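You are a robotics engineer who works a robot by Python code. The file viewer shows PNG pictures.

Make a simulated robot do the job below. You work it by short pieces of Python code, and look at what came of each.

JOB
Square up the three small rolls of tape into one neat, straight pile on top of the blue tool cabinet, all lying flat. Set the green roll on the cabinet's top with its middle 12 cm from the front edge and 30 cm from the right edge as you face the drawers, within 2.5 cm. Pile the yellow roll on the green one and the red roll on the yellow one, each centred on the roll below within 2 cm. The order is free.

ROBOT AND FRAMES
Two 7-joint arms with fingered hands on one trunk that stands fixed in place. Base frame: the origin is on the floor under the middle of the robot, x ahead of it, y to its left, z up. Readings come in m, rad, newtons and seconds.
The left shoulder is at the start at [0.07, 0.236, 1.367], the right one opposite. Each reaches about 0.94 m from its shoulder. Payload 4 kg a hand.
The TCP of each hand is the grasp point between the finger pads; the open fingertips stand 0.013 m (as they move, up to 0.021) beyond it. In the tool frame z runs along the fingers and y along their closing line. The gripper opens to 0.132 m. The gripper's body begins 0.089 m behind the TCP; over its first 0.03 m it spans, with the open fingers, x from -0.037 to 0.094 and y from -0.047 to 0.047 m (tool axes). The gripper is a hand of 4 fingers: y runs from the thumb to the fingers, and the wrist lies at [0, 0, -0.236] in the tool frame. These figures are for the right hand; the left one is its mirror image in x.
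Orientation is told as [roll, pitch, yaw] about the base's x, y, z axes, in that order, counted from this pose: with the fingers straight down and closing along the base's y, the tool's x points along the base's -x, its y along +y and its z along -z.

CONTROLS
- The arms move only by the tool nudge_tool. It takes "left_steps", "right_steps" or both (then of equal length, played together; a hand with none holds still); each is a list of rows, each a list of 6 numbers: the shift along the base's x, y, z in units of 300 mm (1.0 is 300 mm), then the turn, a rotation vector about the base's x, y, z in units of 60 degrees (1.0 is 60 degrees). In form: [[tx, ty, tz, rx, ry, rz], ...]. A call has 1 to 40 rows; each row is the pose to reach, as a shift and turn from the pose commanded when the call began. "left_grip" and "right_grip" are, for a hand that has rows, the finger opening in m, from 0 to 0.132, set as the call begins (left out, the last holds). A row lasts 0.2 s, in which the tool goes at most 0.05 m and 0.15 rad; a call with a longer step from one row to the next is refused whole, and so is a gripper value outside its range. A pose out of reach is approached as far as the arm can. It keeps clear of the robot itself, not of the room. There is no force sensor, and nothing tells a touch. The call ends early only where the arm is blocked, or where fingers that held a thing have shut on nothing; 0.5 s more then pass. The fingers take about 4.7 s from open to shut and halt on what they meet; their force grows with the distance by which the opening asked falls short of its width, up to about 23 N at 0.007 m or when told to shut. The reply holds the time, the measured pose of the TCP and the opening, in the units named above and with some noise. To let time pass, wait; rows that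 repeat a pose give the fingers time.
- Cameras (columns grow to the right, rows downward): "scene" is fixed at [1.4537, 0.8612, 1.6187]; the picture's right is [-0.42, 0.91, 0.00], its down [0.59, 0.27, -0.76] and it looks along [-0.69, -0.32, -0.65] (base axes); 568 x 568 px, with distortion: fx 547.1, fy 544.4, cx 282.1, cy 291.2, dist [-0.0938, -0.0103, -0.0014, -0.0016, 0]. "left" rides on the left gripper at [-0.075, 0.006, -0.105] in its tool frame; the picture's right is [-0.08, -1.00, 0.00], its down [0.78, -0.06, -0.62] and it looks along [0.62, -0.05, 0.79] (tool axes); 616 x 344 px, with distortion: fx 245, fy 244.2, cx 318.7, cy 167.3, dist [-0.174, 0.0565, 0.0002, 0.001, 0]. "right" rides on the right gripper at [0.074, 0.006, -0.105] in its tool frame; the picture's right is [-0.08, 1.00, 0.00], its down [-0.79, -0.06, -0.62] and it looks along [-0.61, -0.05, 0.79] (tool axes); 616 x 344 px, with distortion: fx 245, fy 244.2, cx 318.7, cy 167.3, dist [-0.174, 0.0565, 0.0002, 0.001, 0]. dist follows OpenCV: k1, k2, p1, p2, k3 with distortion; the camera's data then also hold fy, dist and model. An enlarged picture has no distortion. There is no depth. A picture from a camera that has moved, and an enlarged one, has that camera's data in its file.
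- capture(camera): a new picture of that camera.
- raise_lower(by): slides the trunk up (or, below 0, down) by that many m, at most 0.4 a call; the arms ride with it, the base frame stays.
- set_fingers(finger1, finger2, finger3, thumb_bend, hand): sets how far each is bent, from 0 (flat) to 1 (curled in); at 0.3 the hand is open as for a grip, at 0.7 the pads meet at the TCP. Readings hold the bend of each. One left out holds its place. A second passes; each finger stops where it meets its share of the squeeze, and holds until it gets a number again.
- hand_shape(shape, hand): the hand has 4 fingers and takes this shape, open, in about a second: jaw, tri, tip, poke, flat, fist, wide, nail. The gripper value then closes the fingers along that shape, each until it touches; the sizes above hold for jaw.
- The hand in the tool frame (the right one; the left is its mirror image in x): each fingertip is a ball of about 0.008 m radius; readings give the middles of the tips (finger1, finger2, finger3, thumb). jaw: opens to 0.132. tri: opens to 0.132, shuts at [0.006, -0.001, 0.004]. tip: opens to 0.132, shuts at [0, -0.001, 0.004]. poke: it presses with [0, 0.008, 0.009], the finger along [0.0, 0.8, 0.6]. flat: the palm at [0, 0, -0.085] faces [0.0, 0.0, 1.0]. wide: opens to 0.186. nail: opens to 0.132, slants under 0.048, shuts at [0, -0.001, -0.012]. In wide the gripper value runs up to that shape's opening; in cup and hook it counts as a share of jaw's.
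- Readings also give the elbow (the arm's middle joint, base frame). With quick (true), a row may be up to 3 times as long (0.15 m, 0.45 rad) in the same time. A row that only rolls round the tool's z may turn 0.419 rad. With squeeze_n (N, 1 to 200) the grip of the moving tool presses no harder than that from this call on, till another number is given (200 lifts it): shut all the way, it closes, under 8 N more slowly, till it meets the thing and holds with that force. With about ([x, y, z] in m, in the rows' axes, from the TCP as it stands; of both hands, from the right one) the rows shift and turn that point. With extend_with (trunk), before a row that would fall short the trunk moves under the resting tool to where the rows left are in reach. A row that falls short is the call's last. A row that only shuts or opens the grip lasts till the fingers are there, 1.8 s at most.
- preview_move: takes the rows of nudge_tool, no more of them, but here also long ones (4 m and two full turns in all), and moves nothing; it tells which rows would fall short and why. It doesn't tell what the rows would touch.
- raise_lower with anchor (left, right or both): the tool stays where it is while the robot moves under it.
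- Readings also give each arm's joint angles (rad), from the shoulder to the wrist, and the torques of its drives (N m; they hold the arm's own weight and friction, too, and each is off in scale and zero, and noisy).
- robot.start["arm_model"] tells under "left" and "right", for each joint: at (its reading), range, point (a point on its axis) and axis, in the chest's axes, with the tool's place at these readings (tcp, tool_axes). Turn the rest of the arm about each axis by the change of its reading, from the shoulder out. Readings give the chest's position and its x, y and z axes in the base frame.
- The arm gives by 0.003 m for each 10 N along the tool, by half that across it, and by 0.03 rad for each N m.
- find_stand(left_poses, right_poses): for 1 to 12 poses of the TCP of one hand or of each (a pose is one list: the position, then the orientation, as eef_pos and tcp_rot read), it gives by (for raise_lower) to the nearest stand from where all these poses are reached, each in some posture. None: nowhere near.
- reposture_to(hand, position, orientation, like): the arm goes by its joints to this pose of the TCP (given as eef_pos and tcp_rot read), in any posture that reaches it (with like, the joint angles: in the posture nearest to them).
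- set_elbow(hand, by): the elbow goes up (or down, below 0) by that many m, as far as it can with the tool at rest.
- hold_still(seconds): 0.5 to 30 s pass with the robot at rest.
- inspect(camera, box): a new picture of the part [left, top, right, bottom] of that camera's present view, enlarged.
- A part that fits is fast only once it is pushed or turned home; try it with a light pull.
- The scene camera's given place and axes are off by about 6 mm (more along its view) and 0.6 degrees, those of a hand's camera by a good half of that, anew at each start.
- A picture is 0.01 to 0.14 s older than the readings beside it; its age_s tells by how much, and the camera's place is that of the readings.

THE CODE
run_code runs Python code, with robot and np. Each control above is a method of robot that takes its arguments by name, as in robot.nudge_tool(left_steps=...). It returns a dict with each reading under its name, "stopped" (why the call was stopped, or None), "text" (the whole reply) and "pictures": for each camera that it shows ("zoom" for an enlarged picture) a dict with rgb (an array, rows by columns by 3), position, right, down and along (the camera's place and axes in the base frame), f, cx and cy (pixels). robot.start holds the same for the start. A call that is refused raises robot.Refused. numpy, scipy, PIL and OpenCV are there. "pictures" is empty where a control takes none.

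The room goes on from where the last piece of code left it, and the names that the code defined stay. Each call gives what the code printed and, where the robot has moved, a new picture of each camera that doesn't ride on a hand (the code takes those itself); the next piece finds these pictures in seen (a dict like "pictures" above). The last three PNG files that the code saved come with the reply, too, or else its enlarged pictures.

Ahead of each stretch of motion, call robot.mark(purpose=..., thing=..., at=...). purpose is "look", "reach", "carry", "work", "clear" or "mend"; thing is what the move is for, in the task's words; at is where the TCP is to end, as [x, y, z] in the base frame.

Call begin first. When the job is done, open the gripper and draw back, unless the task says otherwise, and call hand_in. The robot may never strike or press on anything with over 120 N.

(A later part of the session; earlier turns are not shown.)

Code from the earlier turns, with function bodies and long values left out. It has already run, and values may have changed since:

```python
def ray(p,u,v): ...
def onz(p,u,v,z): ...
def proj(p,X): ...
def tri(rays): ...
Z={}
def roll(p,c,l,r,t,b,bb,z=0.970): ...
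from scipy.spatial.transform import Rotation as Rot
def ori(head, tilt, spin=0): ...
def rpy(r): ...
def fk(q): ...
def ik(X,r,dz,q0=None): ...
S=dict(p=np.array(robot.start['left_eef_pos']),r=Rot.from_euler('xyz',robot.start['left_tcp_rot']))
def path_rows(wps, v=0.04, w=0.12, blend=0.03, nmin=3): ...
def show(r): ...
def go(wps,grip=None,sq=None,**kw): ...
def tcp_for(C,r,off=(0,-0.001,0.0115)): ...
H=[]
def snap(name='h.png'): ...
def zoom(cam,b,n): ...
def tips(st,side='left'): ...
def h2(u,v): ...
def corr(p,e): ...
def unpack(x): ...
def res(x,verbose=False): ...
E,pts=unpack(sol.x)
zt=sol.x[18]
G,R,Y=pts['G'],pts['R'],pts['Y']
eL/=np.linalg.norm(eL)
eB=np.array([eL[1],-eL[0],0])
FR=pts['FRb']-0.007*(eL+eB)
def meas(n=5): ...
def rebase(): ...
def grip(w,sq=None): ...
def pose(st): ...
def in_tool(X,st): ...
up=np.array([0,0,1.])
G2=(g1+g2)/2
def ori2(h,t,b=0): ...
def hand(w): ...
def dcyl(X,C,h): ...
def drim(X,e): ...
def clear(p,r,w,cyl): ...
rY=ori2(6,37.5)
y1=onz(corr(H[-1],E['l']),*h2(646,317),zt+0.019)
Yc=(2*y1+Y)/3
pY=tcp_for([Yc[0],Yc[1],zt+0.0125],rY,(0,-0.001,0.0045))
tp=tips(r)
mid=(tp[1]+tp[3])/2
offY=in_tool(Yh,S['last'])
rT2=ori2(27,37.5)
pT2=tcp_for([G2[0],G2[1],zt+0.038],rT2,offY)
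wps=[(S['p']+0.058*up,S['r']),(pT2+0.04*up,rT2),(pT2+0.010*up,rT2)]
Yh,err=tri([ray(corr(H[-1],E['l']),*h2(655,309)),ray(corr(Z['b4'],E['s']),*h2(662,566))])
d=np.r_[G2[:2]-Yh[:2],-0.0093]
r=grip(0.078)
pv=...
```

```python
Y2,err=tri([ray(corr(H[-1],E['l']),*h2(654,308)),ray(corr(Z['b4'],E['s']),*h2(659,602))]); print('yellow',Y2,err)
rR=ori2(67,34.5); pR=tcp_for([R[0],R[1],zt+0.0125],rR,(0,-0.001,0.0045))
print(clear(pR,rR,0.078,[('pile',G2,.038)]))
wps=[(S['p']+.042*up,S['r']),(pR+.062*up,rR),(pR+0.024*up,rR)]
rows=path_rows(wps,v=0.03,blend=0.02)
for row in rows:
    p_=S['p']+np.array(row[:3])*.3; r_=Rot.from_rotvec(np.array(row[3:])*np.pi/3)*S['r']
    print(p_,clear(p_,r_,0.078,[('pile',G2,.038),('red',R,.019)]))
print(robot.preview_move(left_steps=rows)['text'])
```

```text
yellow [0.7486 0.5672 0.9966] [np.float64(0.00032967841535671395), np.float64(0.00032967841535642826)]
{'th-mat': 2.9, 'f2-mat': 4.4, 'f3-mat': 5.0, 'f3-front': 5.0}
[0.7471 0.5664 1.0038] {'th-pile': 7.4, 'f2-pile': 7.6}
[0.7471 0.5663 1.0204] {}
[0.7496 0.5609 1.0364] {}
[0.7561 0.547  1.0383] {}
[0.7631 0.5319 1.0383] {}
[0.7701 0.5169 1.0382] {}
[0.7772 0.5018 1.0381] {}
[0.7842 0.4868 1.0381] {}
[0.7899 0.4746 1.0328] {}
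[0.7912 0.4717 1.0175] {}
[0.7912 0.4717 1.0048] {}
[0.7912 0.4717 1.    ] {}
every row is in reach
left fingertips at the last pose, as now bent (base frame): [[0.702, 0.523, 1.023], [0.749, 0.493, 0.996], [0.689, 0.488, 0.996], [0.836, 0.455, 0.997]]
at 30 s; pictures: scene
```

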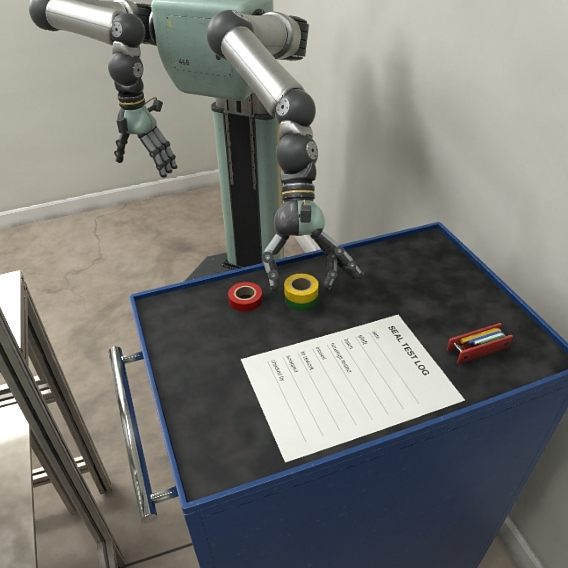

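```python
rR=ori2(65.5,34); pR=tcp_for([R[0],R[1],zt+0.0125],rR,(0,-0.001,0.0045))
wps=[(S['p']+.042*up,S['r']),(pR+.062*up,rR),(pR+0.024*up,rR)]
robot.mark(purpose='reach',thing='red roll of tape',at=pR.tolist())
r=go(wps,v=0.03,blend=0.02); print(tips(r)-[0,0,zt])
p=snap(); zoom('scene',[195,230,335,330],'b4');
```

```text
stopped None t 32.4
  left_eef_pos [0.7913, 0.4719, 0.9999]
  left_tcp_rot [0.003, -0.602, 1.137]
  left_opening 0.0784
  left_bend [0.01, 0.46, 0.01, 0.47]
  left_fingertips [[-0.0241, 0.1015, -0.0124], [0.0004, 0.0467, 0.0051], [0.0233, 0.1034, -0.0109], [-0.0004, -0.0485, 0.0034]]
  left_joint angles [1.813, -0.091, 2.248, 0.759, 0.497, 0.763, -0.058]
  left_joint torques [26.31, -0.53, -6.11, -5.4, -0.94, 0.08, -0.19]
  left_elbow [0.414, 0.2301, 1.2889]
  chest position [0.004, 0.0018, 1.2256]
  cmd [0.7912 0.4718 1.    ] [ 0.     -0.5934  1.1432]
[[0.7046 0.526  0.0642]
 [0.75   0.4938 0.0358]
 [0.6868 0.4922 0.0362]
 [0.8363 0.4536 0.0374]]
at 32 s; pictures: scene, h.png, zb4.png
```

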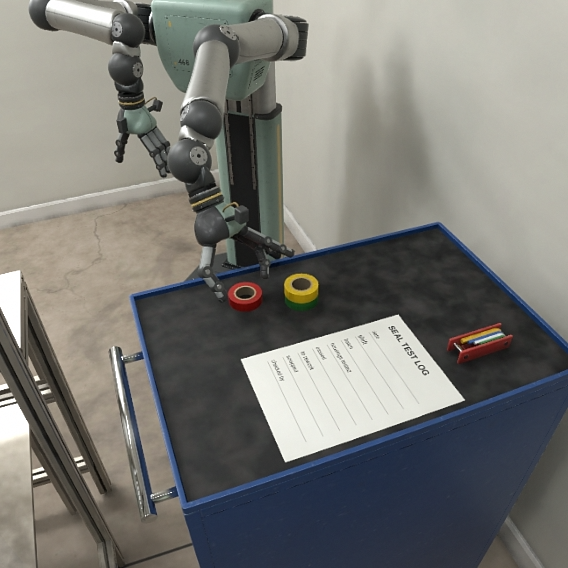

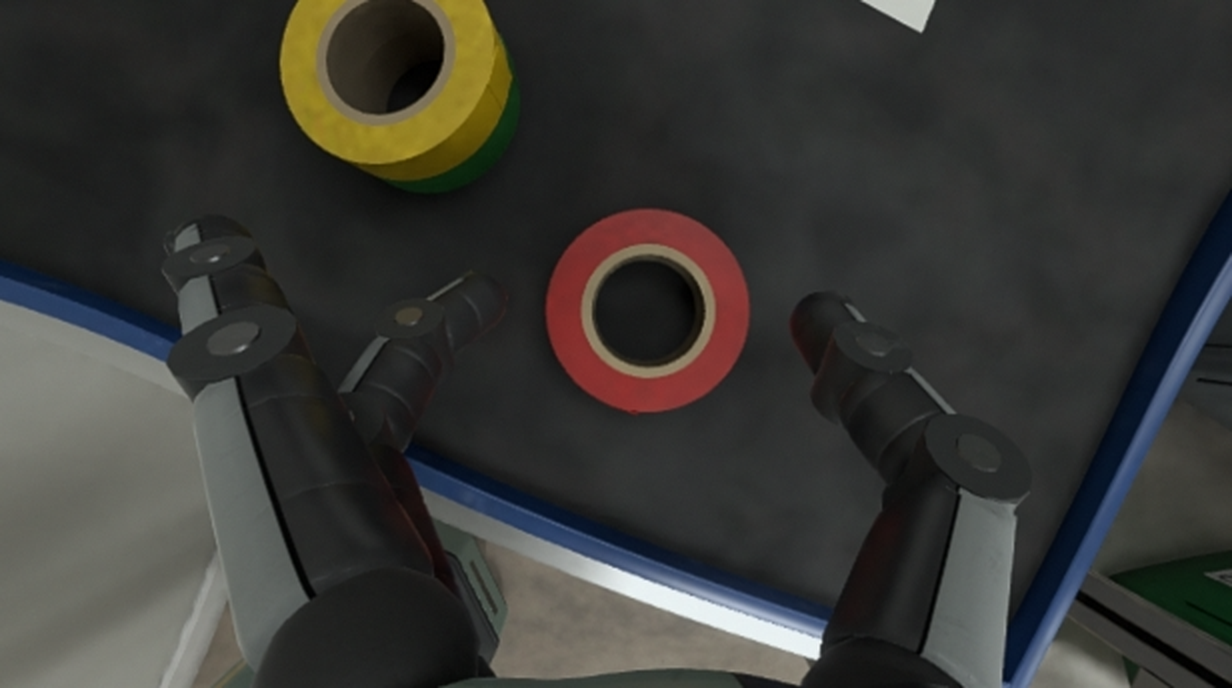

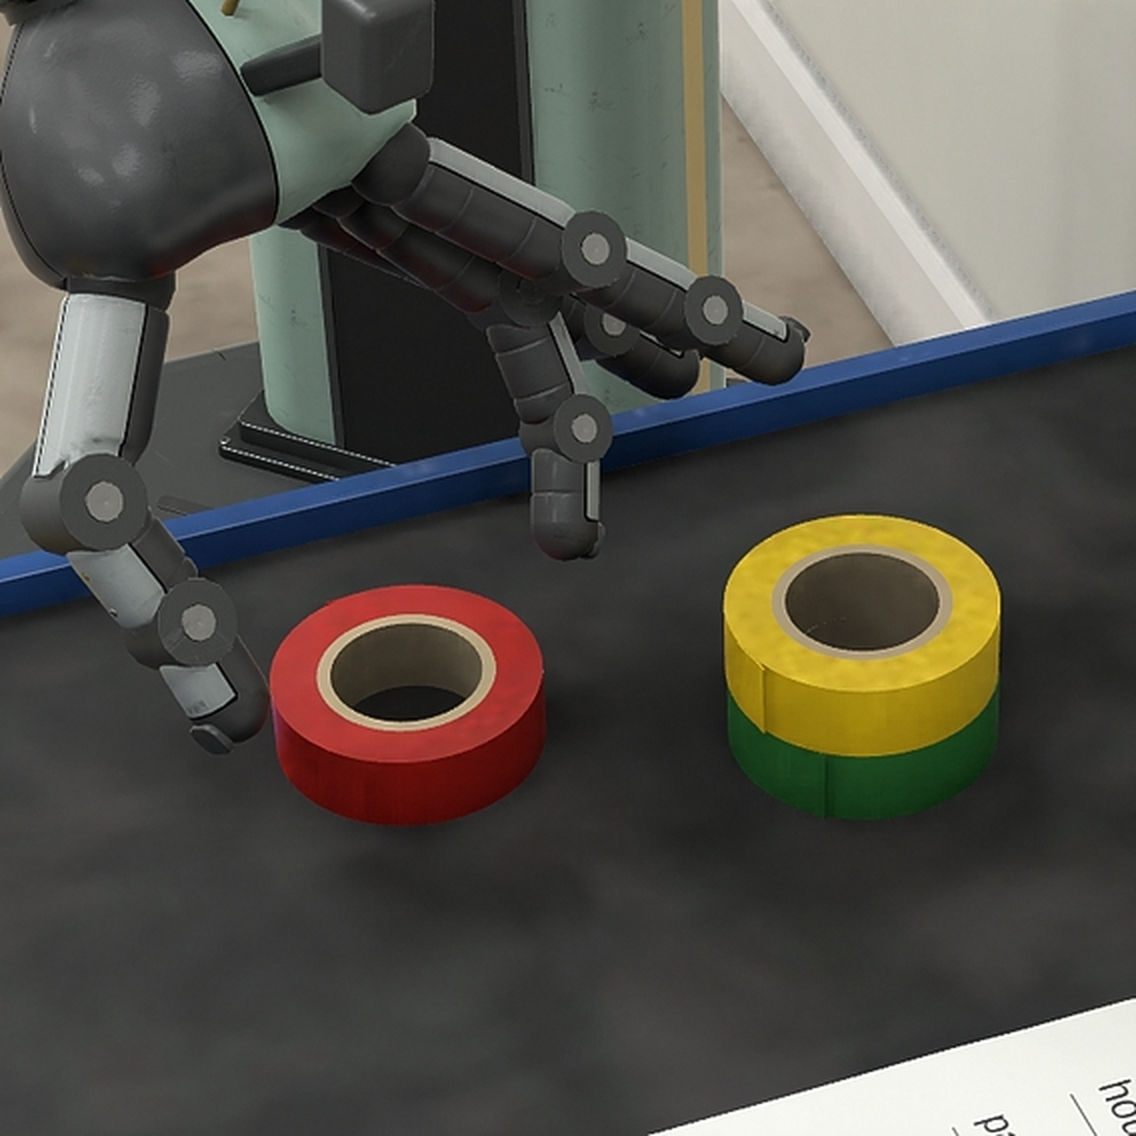

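```python
r1=onz(corr(H[-1],E['l']),*h2(648,311),zt+0.019); print(r1,R)
rebase(); Rc=(r1+R)/2
pR=tcp_for([Rc[0],Rc[1],zt+0.012],rR,(0,-0.001,0.0045))
assert np.linalg.norm(r1-R)<0.004
r=go([(pR,rR)],v=0.012); tp=tips(r); print(tp-[0,0,zt])
mid=(tp[1]+tp[3])/2
if r['stopped'] is None and np.linalg.norm(mid[:2]-Rc[:2])<0.003 and mid[2]-zt<0.0145:
    r=grip(0.0,10); print(tips(r)-[0,0,zt])
p=snap(); zoom('scene',[195,230,335,330],'b4');
```

```text
[0.7923 0.4736 0.9788] [0.7931 0.4736 0.9788]
at [0.7913 0.4719 0.9999] [ 0.003 -0.602  1.137]
stopped None t 33.7
  left_eef_pos [0.7902, 0.472, 0.9755]
  left_tcp_rot [0.001, -0.586, 1.139]
  left_opening 0.0784
  left_bend [0.01, 0.46, 0.01, 0.47]
  left_fingertips [[-0.0241, 0.1015, -0.0124], [0.0004, 0.0467, 0.0051], [0.0233, 0.1034, -0.0109], [-0.0004, -0.0485, 0.0034]]
  left_joint angles [1.777, -0.079, 2.257, 0.744, 0.49, 0.745, -0.047]
  left_joint torques [26.47, -0.53, -6.19, -5.63, -0.78, 0.09, -0.12]
  left_elbow [0.4167, 0.2338, 1.2799]
  chest position [0.004, 0.0019, 1.2256]
  cmd [0.7907 0.4717 0.9755] [ 0.     -0.5934  1.1432]
[[0.7035 0.5264 0.0395]
 [0.7488 0.4938 0.0113]
 [0.6856 0.4921 0.012 ]
 [0.8352 0.4537 0.0131]]
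stopped None t 35.4
  left_eef_pos [0.7904, 0.4722, 0.9751]
  left_tcp_rot [0.001, -0.586, 1.139]
  left_opening 0.0557
  left_bend [0.1, 0.54, 0.08, 0.52]
  left_fingertips [[-0.0238, 0.0937, -0.0052], [0.0004, 0.0347, 0.0054], [0.0236, 0.0949, -0.0063], [0.0006, -0.0391, 0.0029]]
  left_joint angles [1.777, -0.079, 2.257, 0.744, 0.49, 0.745, -0.047]
  left_joint torques [26.02, -0.33, -5.88, -5.61, -0.92, 0.16, -0.14]
  left_elbow [0.4155, 0.2329, 1.2771]
  chest position [0.0041, 0.0019, 1.2256]
  cmd [0.7907 0.4717 0.9755] [ 0.     -0.5934  1.1432]
[[0.7124 0.5268 0.0329]
 [0.76   0.4891 0.0106]
 [0.6945 0.4908 0.0076]
 [0.8264 0.4569 0.0125]]
at 35 s; pictures: scene, h.png, zb4.png
```

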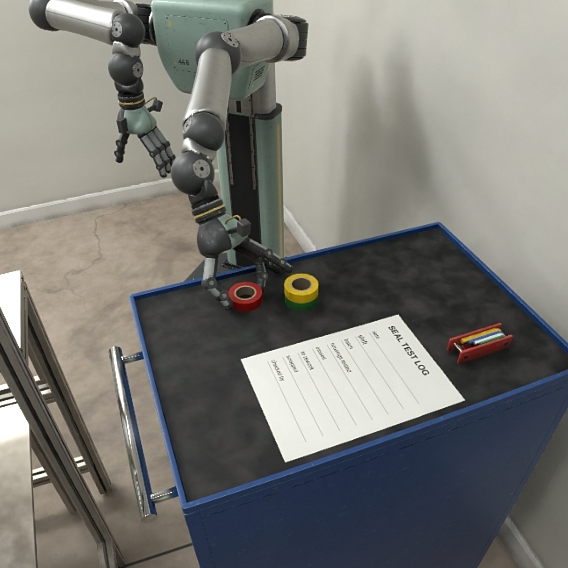

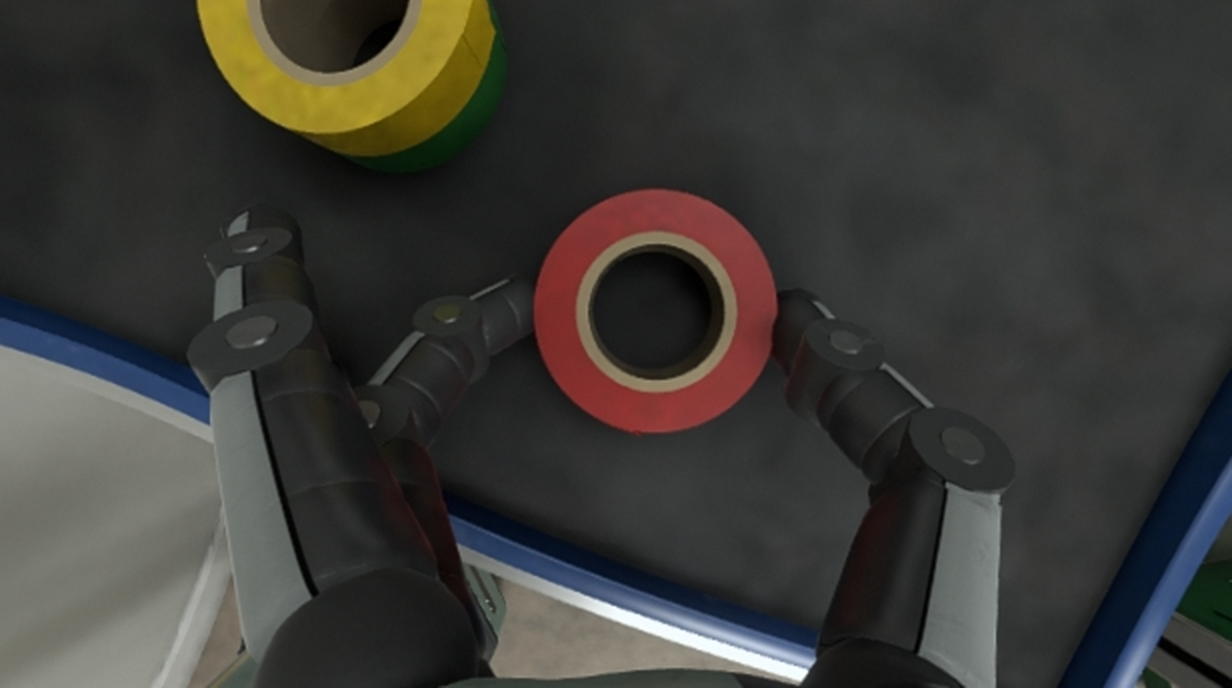

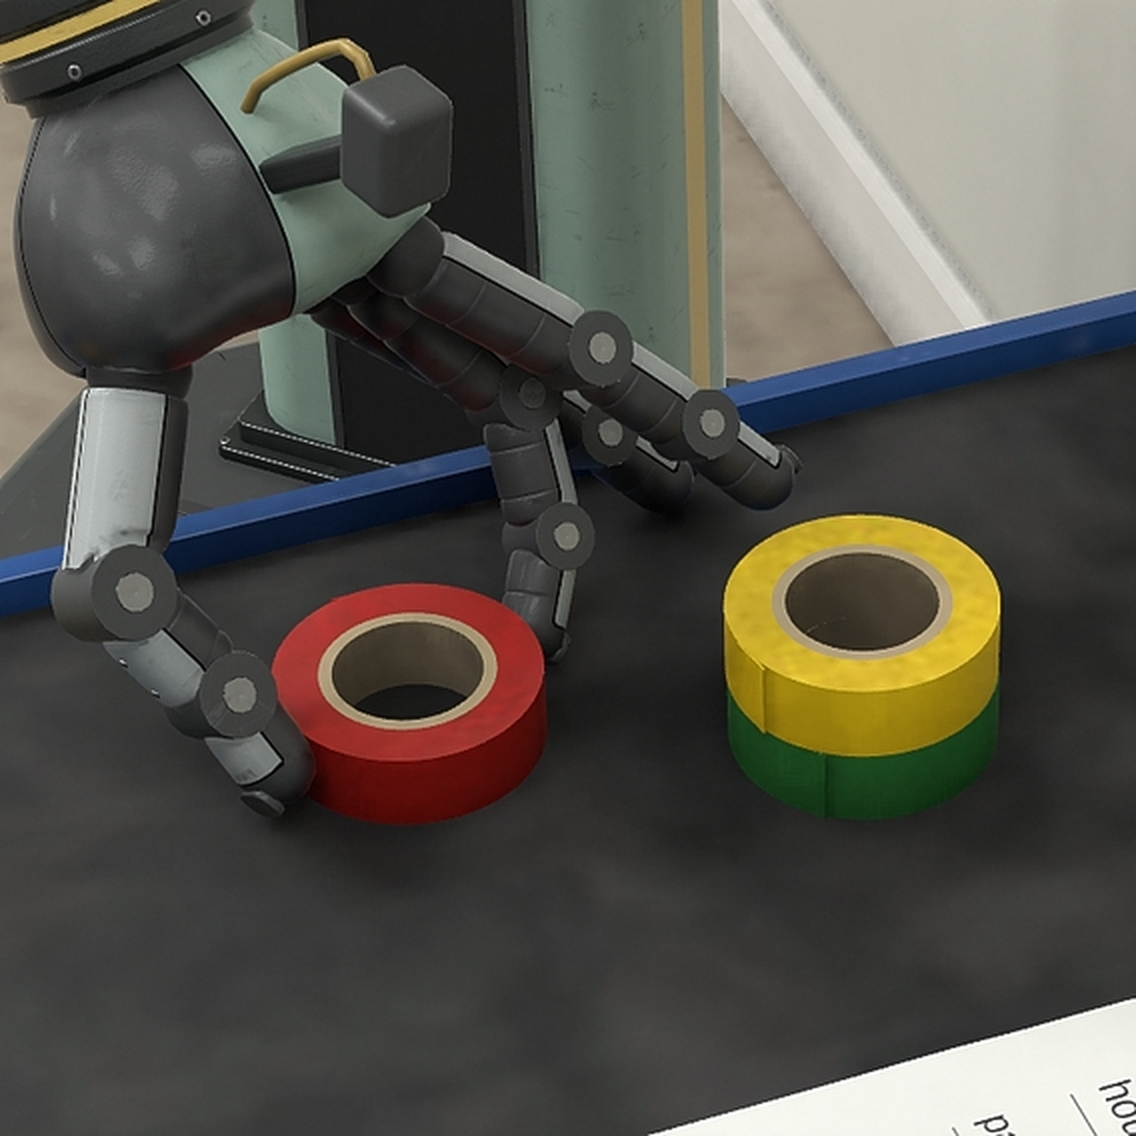

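```python
Rh=onz(corr(H[-1],E['l']),*h2(656.5,312),zt+0.019); offR=in_tool(Rh,S['last']); print(Rh,offR)
rT3=rR; pT3=tcp_for([Y2[0],Y2[1],zt+0.057],rT3,offR); print(pT3)
wps=[(S['p']+0.07*up,S['r']),(pT3+0.032*up,rT3),(pT3+0.009*up,rT3)]
pv=robot.preview_move(left_steps=path_rows(wps,v=0.025,blend=0.022))['text']; print(pv)
if pv.startswith('every row'):
    robot.mark(purpose='carry',thing='red roll of tape',at=pT3.tolist())
    r=go(wps,v=0.025,blend=0.022); print(tips(r)-[0,0,zt])
    p=snap(); zoom('scene',[220,230,360,330],'b4');
```

```text
[0.7909 0.4735 0.9788] [-0.0032  0.0001 -0.0023]
[0.7481 0.566  1.0131]
every row is in reach
left fingertips at the last pose, as now bent (base frame): [[0.669, 0.619, 1.039], [0.717, 0.583, 1.018], [0.652, 0.585, 1.014], [0.784, 0.551, 1.02]]
stopped None t 38.1
  left_eef_pos [0.748, 0.5666, 1.0242]
  left_tcp_rot [0.001, -0.586, 1.139]
  left_opening 0.0557
  left_bend [0.19, 0.54, 0.18, 0.52]
  left_fingertips [[-0.0229, 0.0838, 0.002], [0.0004, 0.0347, 0.0054], [0.0231, 0.0842, 0.0019], [0.0006, -0.0391, 0.0029]]
  left_joint angles [1.876, -0.003, 2.138, 0.892, 0.599, 0.62, -0.155]
  left_joint torques [24.57, -1.83, -6.72, -5.65, -1.08, 0.18, -0.11]
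  left_elbow [0.4081, 0.2606, 1.3146]
  chest position [0.0038, 0.0023, 1.2256]
  cmd [0.7481 0.566  1.0221] [ 0.     -0.5934  1.1432]
[[0.6803 0.62   0.0755]
 [0.7176 0.5835 0.0597]
 [0.6639 0.5853 0.0501]
 [0.784  0.5513 0.0616]]
at 38 s; pictures: scene, h.png, zb4.png
```

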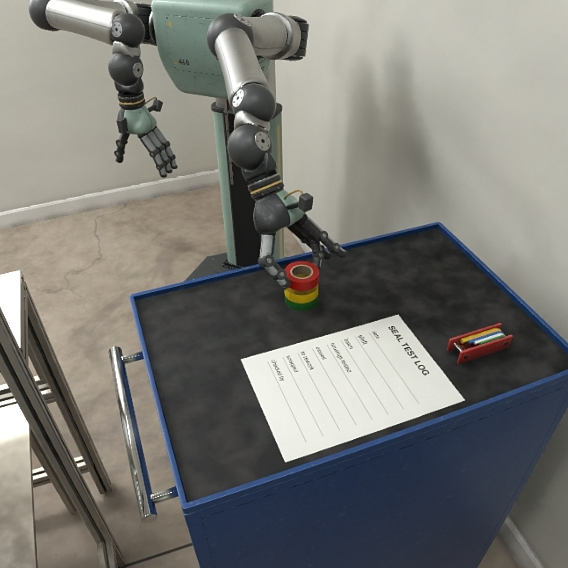

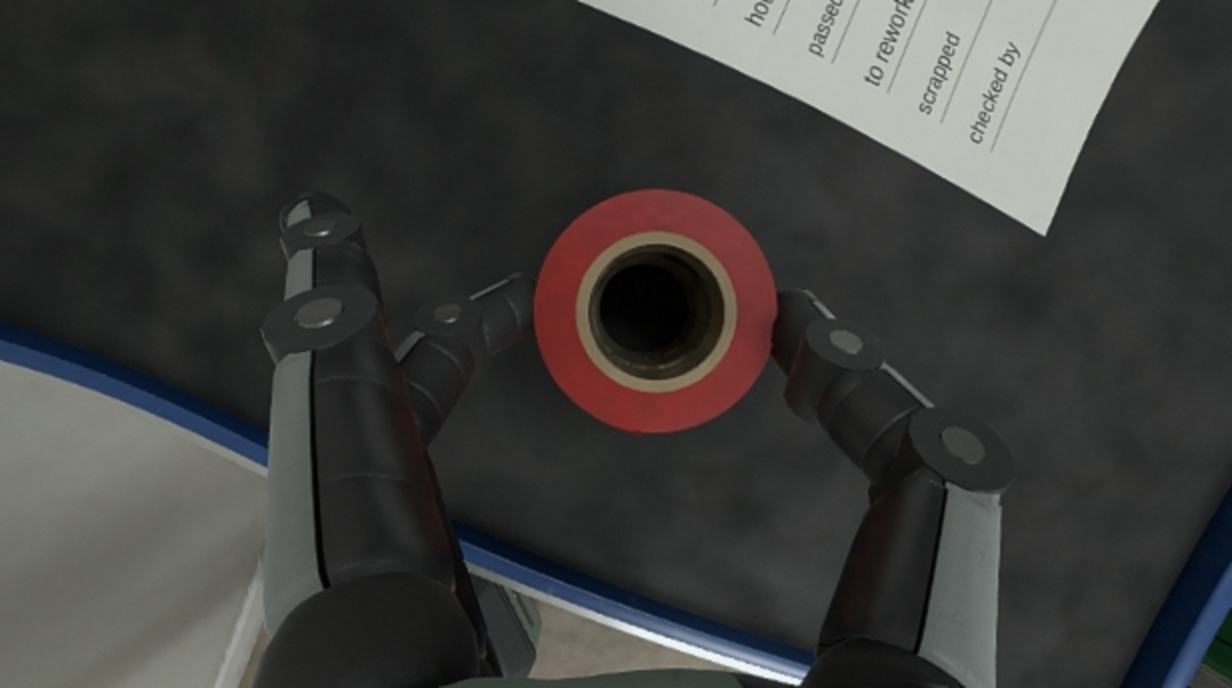

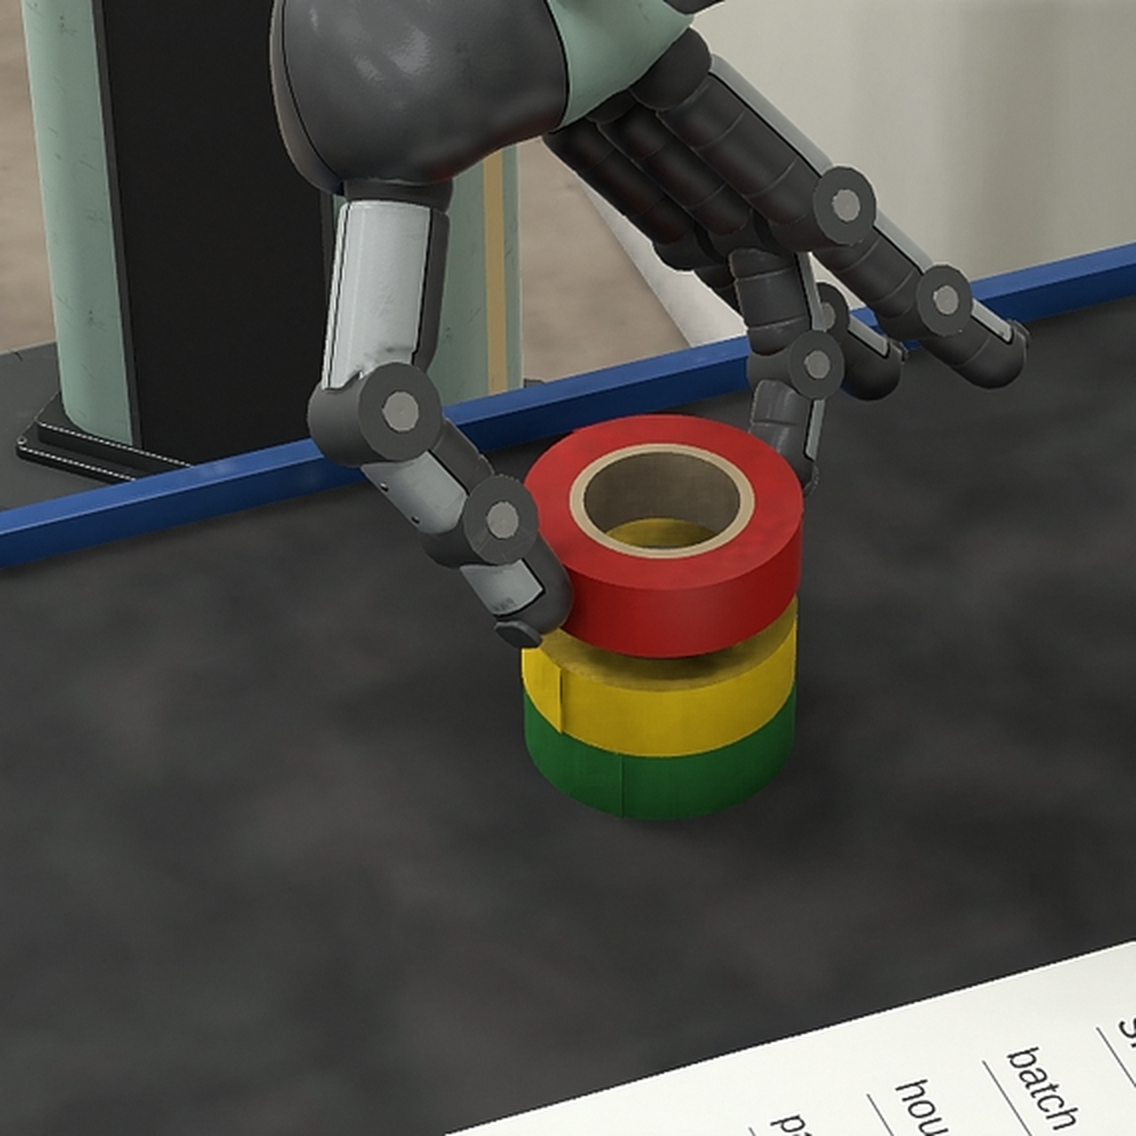

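```python
Rh,err=tri([ray(corr(H[-1],E['l']),*h2(656.5,312)),ray(corr(Z['b4'],E['s']),*h2(662,500))]); print(Rh,err,Y2)
d=np.r_[Y2[:2]-Rh[:2],-0.0098]; print(d)
assert np.linalg.norm(d[:2])<0.004
r=go([(S['p']+d,S['r'])],v=0.01,nmin=2)
pEnd=S['p']+[-0.10,-0.06,0.15]
robot.mark(purpose='clear',thing='red roll of tape',at=pEnd.tolist())
r=grip(0.084)
if r['left_opening']>0.075:
    wps=[(S['p']+0.06*up,S['r']),(pEnd,S['r'])]
    pv=robot.preview_move(left_steps=path_rows(wps,v=0.035,blend=0.025))['text']; print(pv)
    if pv.startswith('every row'): r=go(wps,grip=0.132,v=0.035,blend=0.025)
p=snap(); zoom('scene',[255,240,350,335],'b4');
```

```text
[0.7495 0.5672 1.0265] [np.float64(0.00046164355871229173), np.float64(0.00046164355871218754)] [0.7486 0.5672 0.9966]
[-0.0009  0.     -0.0098]
stopped None t 38.8
  left_eef_pos [0.7472, 0.5666, 1.0137]
  left_tcp_rot [0.001, -0.586, 1.139]
  left_opening 0.0556
  left_bend [0.19, 0.54, 0.18, 0.52]
  left_fingertips [[-0.0229, 0.0838, 0.002], [0.0004, 0.0347, 0.0054], [0.0231, 0.0842, 0.0019], [0.0006, -0.0391, 0.0029]]
  left_joint angles [1.861, -0.007, 2.136, 0.902, 0.592, 0.6, -0.152]
  left_joint torques [24.56, -1.96, -6.82, -5.11, -1.05, -0.01, -0.13]
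  left_elbow [0.4079, 0.2594, 1.3109]
  chest position [0.004, 0.0023, 1.2256]
  cmd [0.7472 0.566  1.0123] [ 0.     -0.5934  1.1432]
stopped None t 40.5
  left_eef_pos [0.7473, 0.5661, 1.0132]
  left_tcp_rot [0.001, -0.586, 1.139]
  left_opening 0.0844
  left_bend [0.01, 0.44, 0.03, 0.45]
  left_fingertips [[-0.0229, 0.1025, -0.0117], [-0.0003, 0.05, 0.0054], [0.0226, 0.1008, -0.0113], [0.0004, -0.0518, 0.0037]]
  left_joint angles [1.861, -0.007, 2.136, 0.901, 0.592, 0.6, -0.152]
  left_joint torques [24.96, -1.77, -6.76, -5.23, -0.91, 0.13, -0.14]
  left_elbow [0.4057, 0.2599, 1.3105]
  chest position [0.0039, 0.0022, 1.2256]
  cmd [0.7472 0.566  1.0123] [ 0.     -0.5934  1.1432]
every row is in reach
left fingertips at the last pose, as now bent (base frame): [[0.559, 0.559, 1.185], [0.603, 0.529, 1.157], [0.545, 0.524, 1.159], [0.695, 0.487, 1.159]]
stopped None t 42.9
  left_eef_pos [0.6454, 0.5074, 1.162]
  left_tcp_rot [0.002, -0.588, 1.14]
  left_opening 0.1317
  left_bend [0.01, 0.3, 0.01, 0.26]
  left_fingertips [[-0.0219, 0.103, -0.0121], [0.0003, 0.0737, 0.0068], [0.0231, 0.1026, -0.0121], [0.0, -0.0754, 0.0039]]
  left_joint angles [2.238, -0.332, 2.051, 1.468, 0.698, 0.579, -0.316]
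  left_joint torques [19.8, -0.26, -8.31, -5.96, -0.8, 0.01, -0.15]
  left_elbow [0.3433, 0.1505, 1.4231]
  chest position [0.0054, 0.0004, 1.2261]
  cmd [0.6472 0.506  1.1623] [ 0.     -0.5934  1.1432]
at 43 s; pictures: scene, h.png, zb4.png
```

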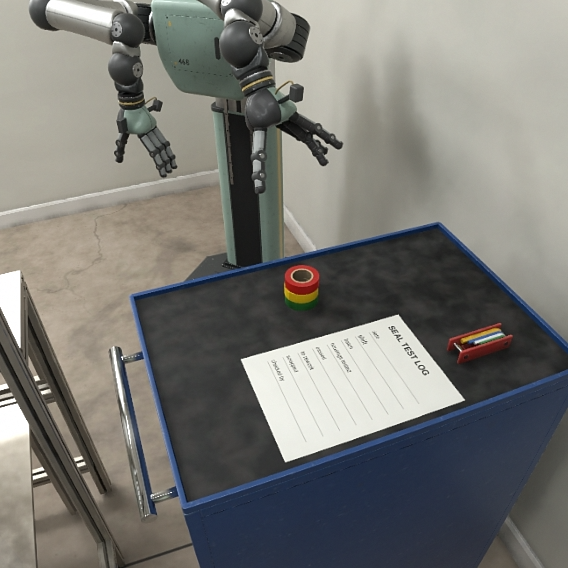

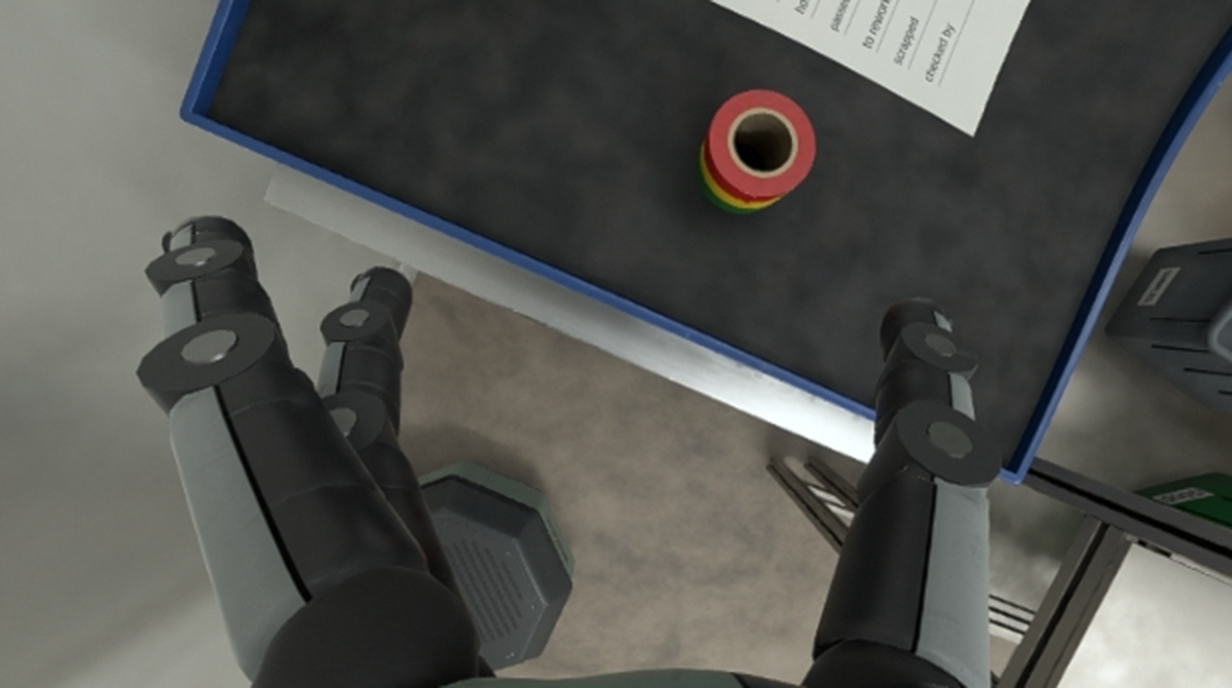

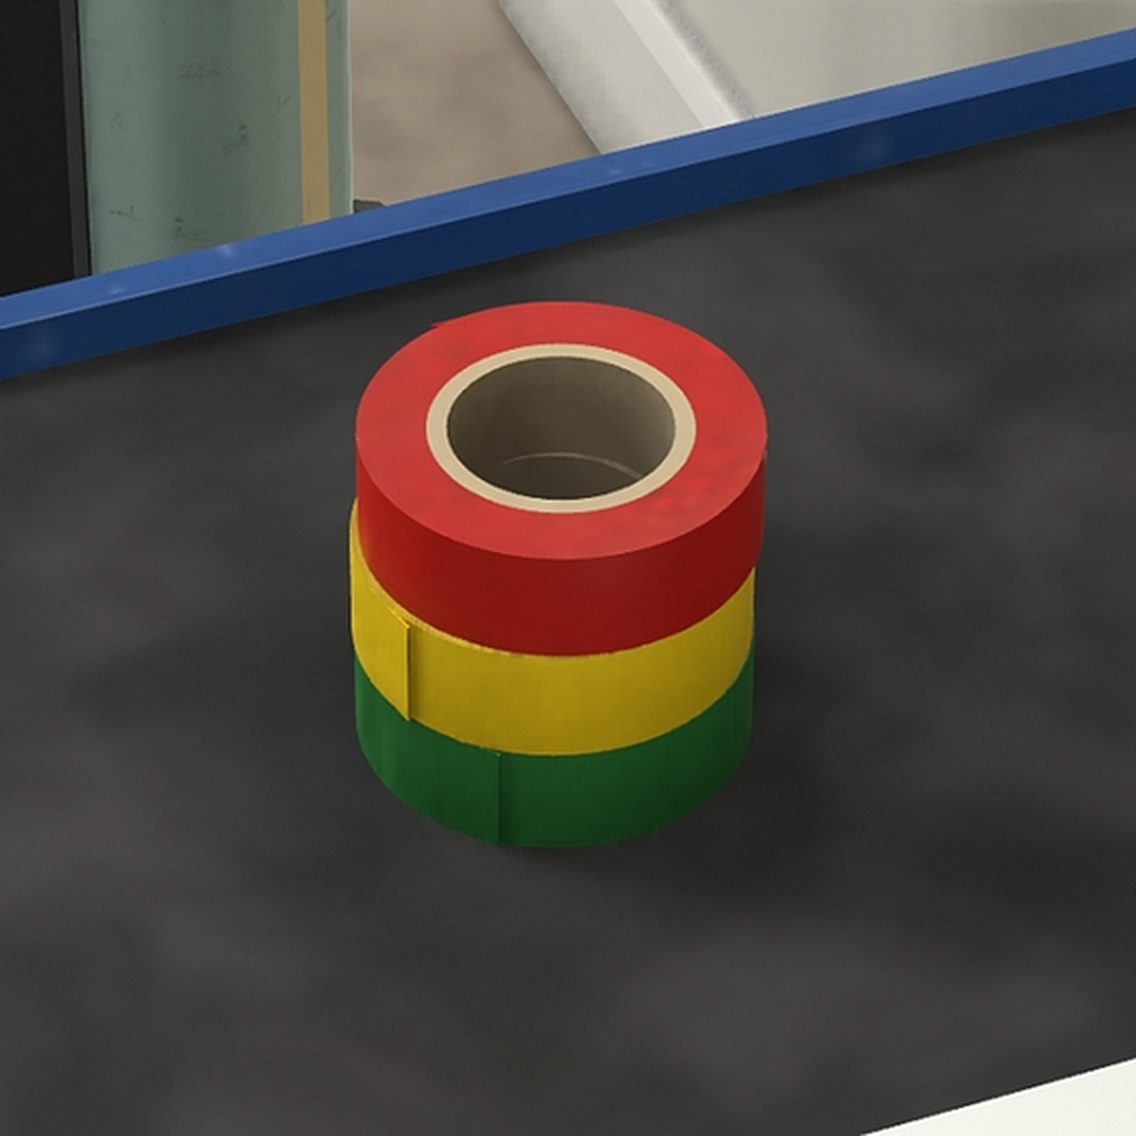

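```python
q=corr(H[-1],E['l'])
c=onz(q,*h2(763,143),zt+0.057); fr=onz(q,*h2(1021,486),zt+0.01); fl=onz(q,*h2(179,117),zt+0.01)
e=(fl-fr)/np.linalg.norm(fl-fr); print('hand cam: from right',(c-fr)@e,'from front',(c-fr)@[e[1],-e[0],0])
c2=onz(corr(Z['b4'],E['s']),*h2(561,428),zt+0.057); print('scene: ',(c2-FR)@eL,(c2-FR)@eB,'red-yellow',np.linalg.norm((c2-Y2)[:2]),'yellow-green',np.linalg.norm((G2-Y2)[:2]))
```

```text
hand cam: from right 0.3038565102925208 from front 0.1203031195955416
scene:  0.3003170486021598 0.1210975547538989 red-yellow 0.0010834242923243747 yellow-green 0.0003809470659893961
at 43 s; pictures: none, as the robot has not moved
```

Request:
hand_in()

```text
Handed in.
```

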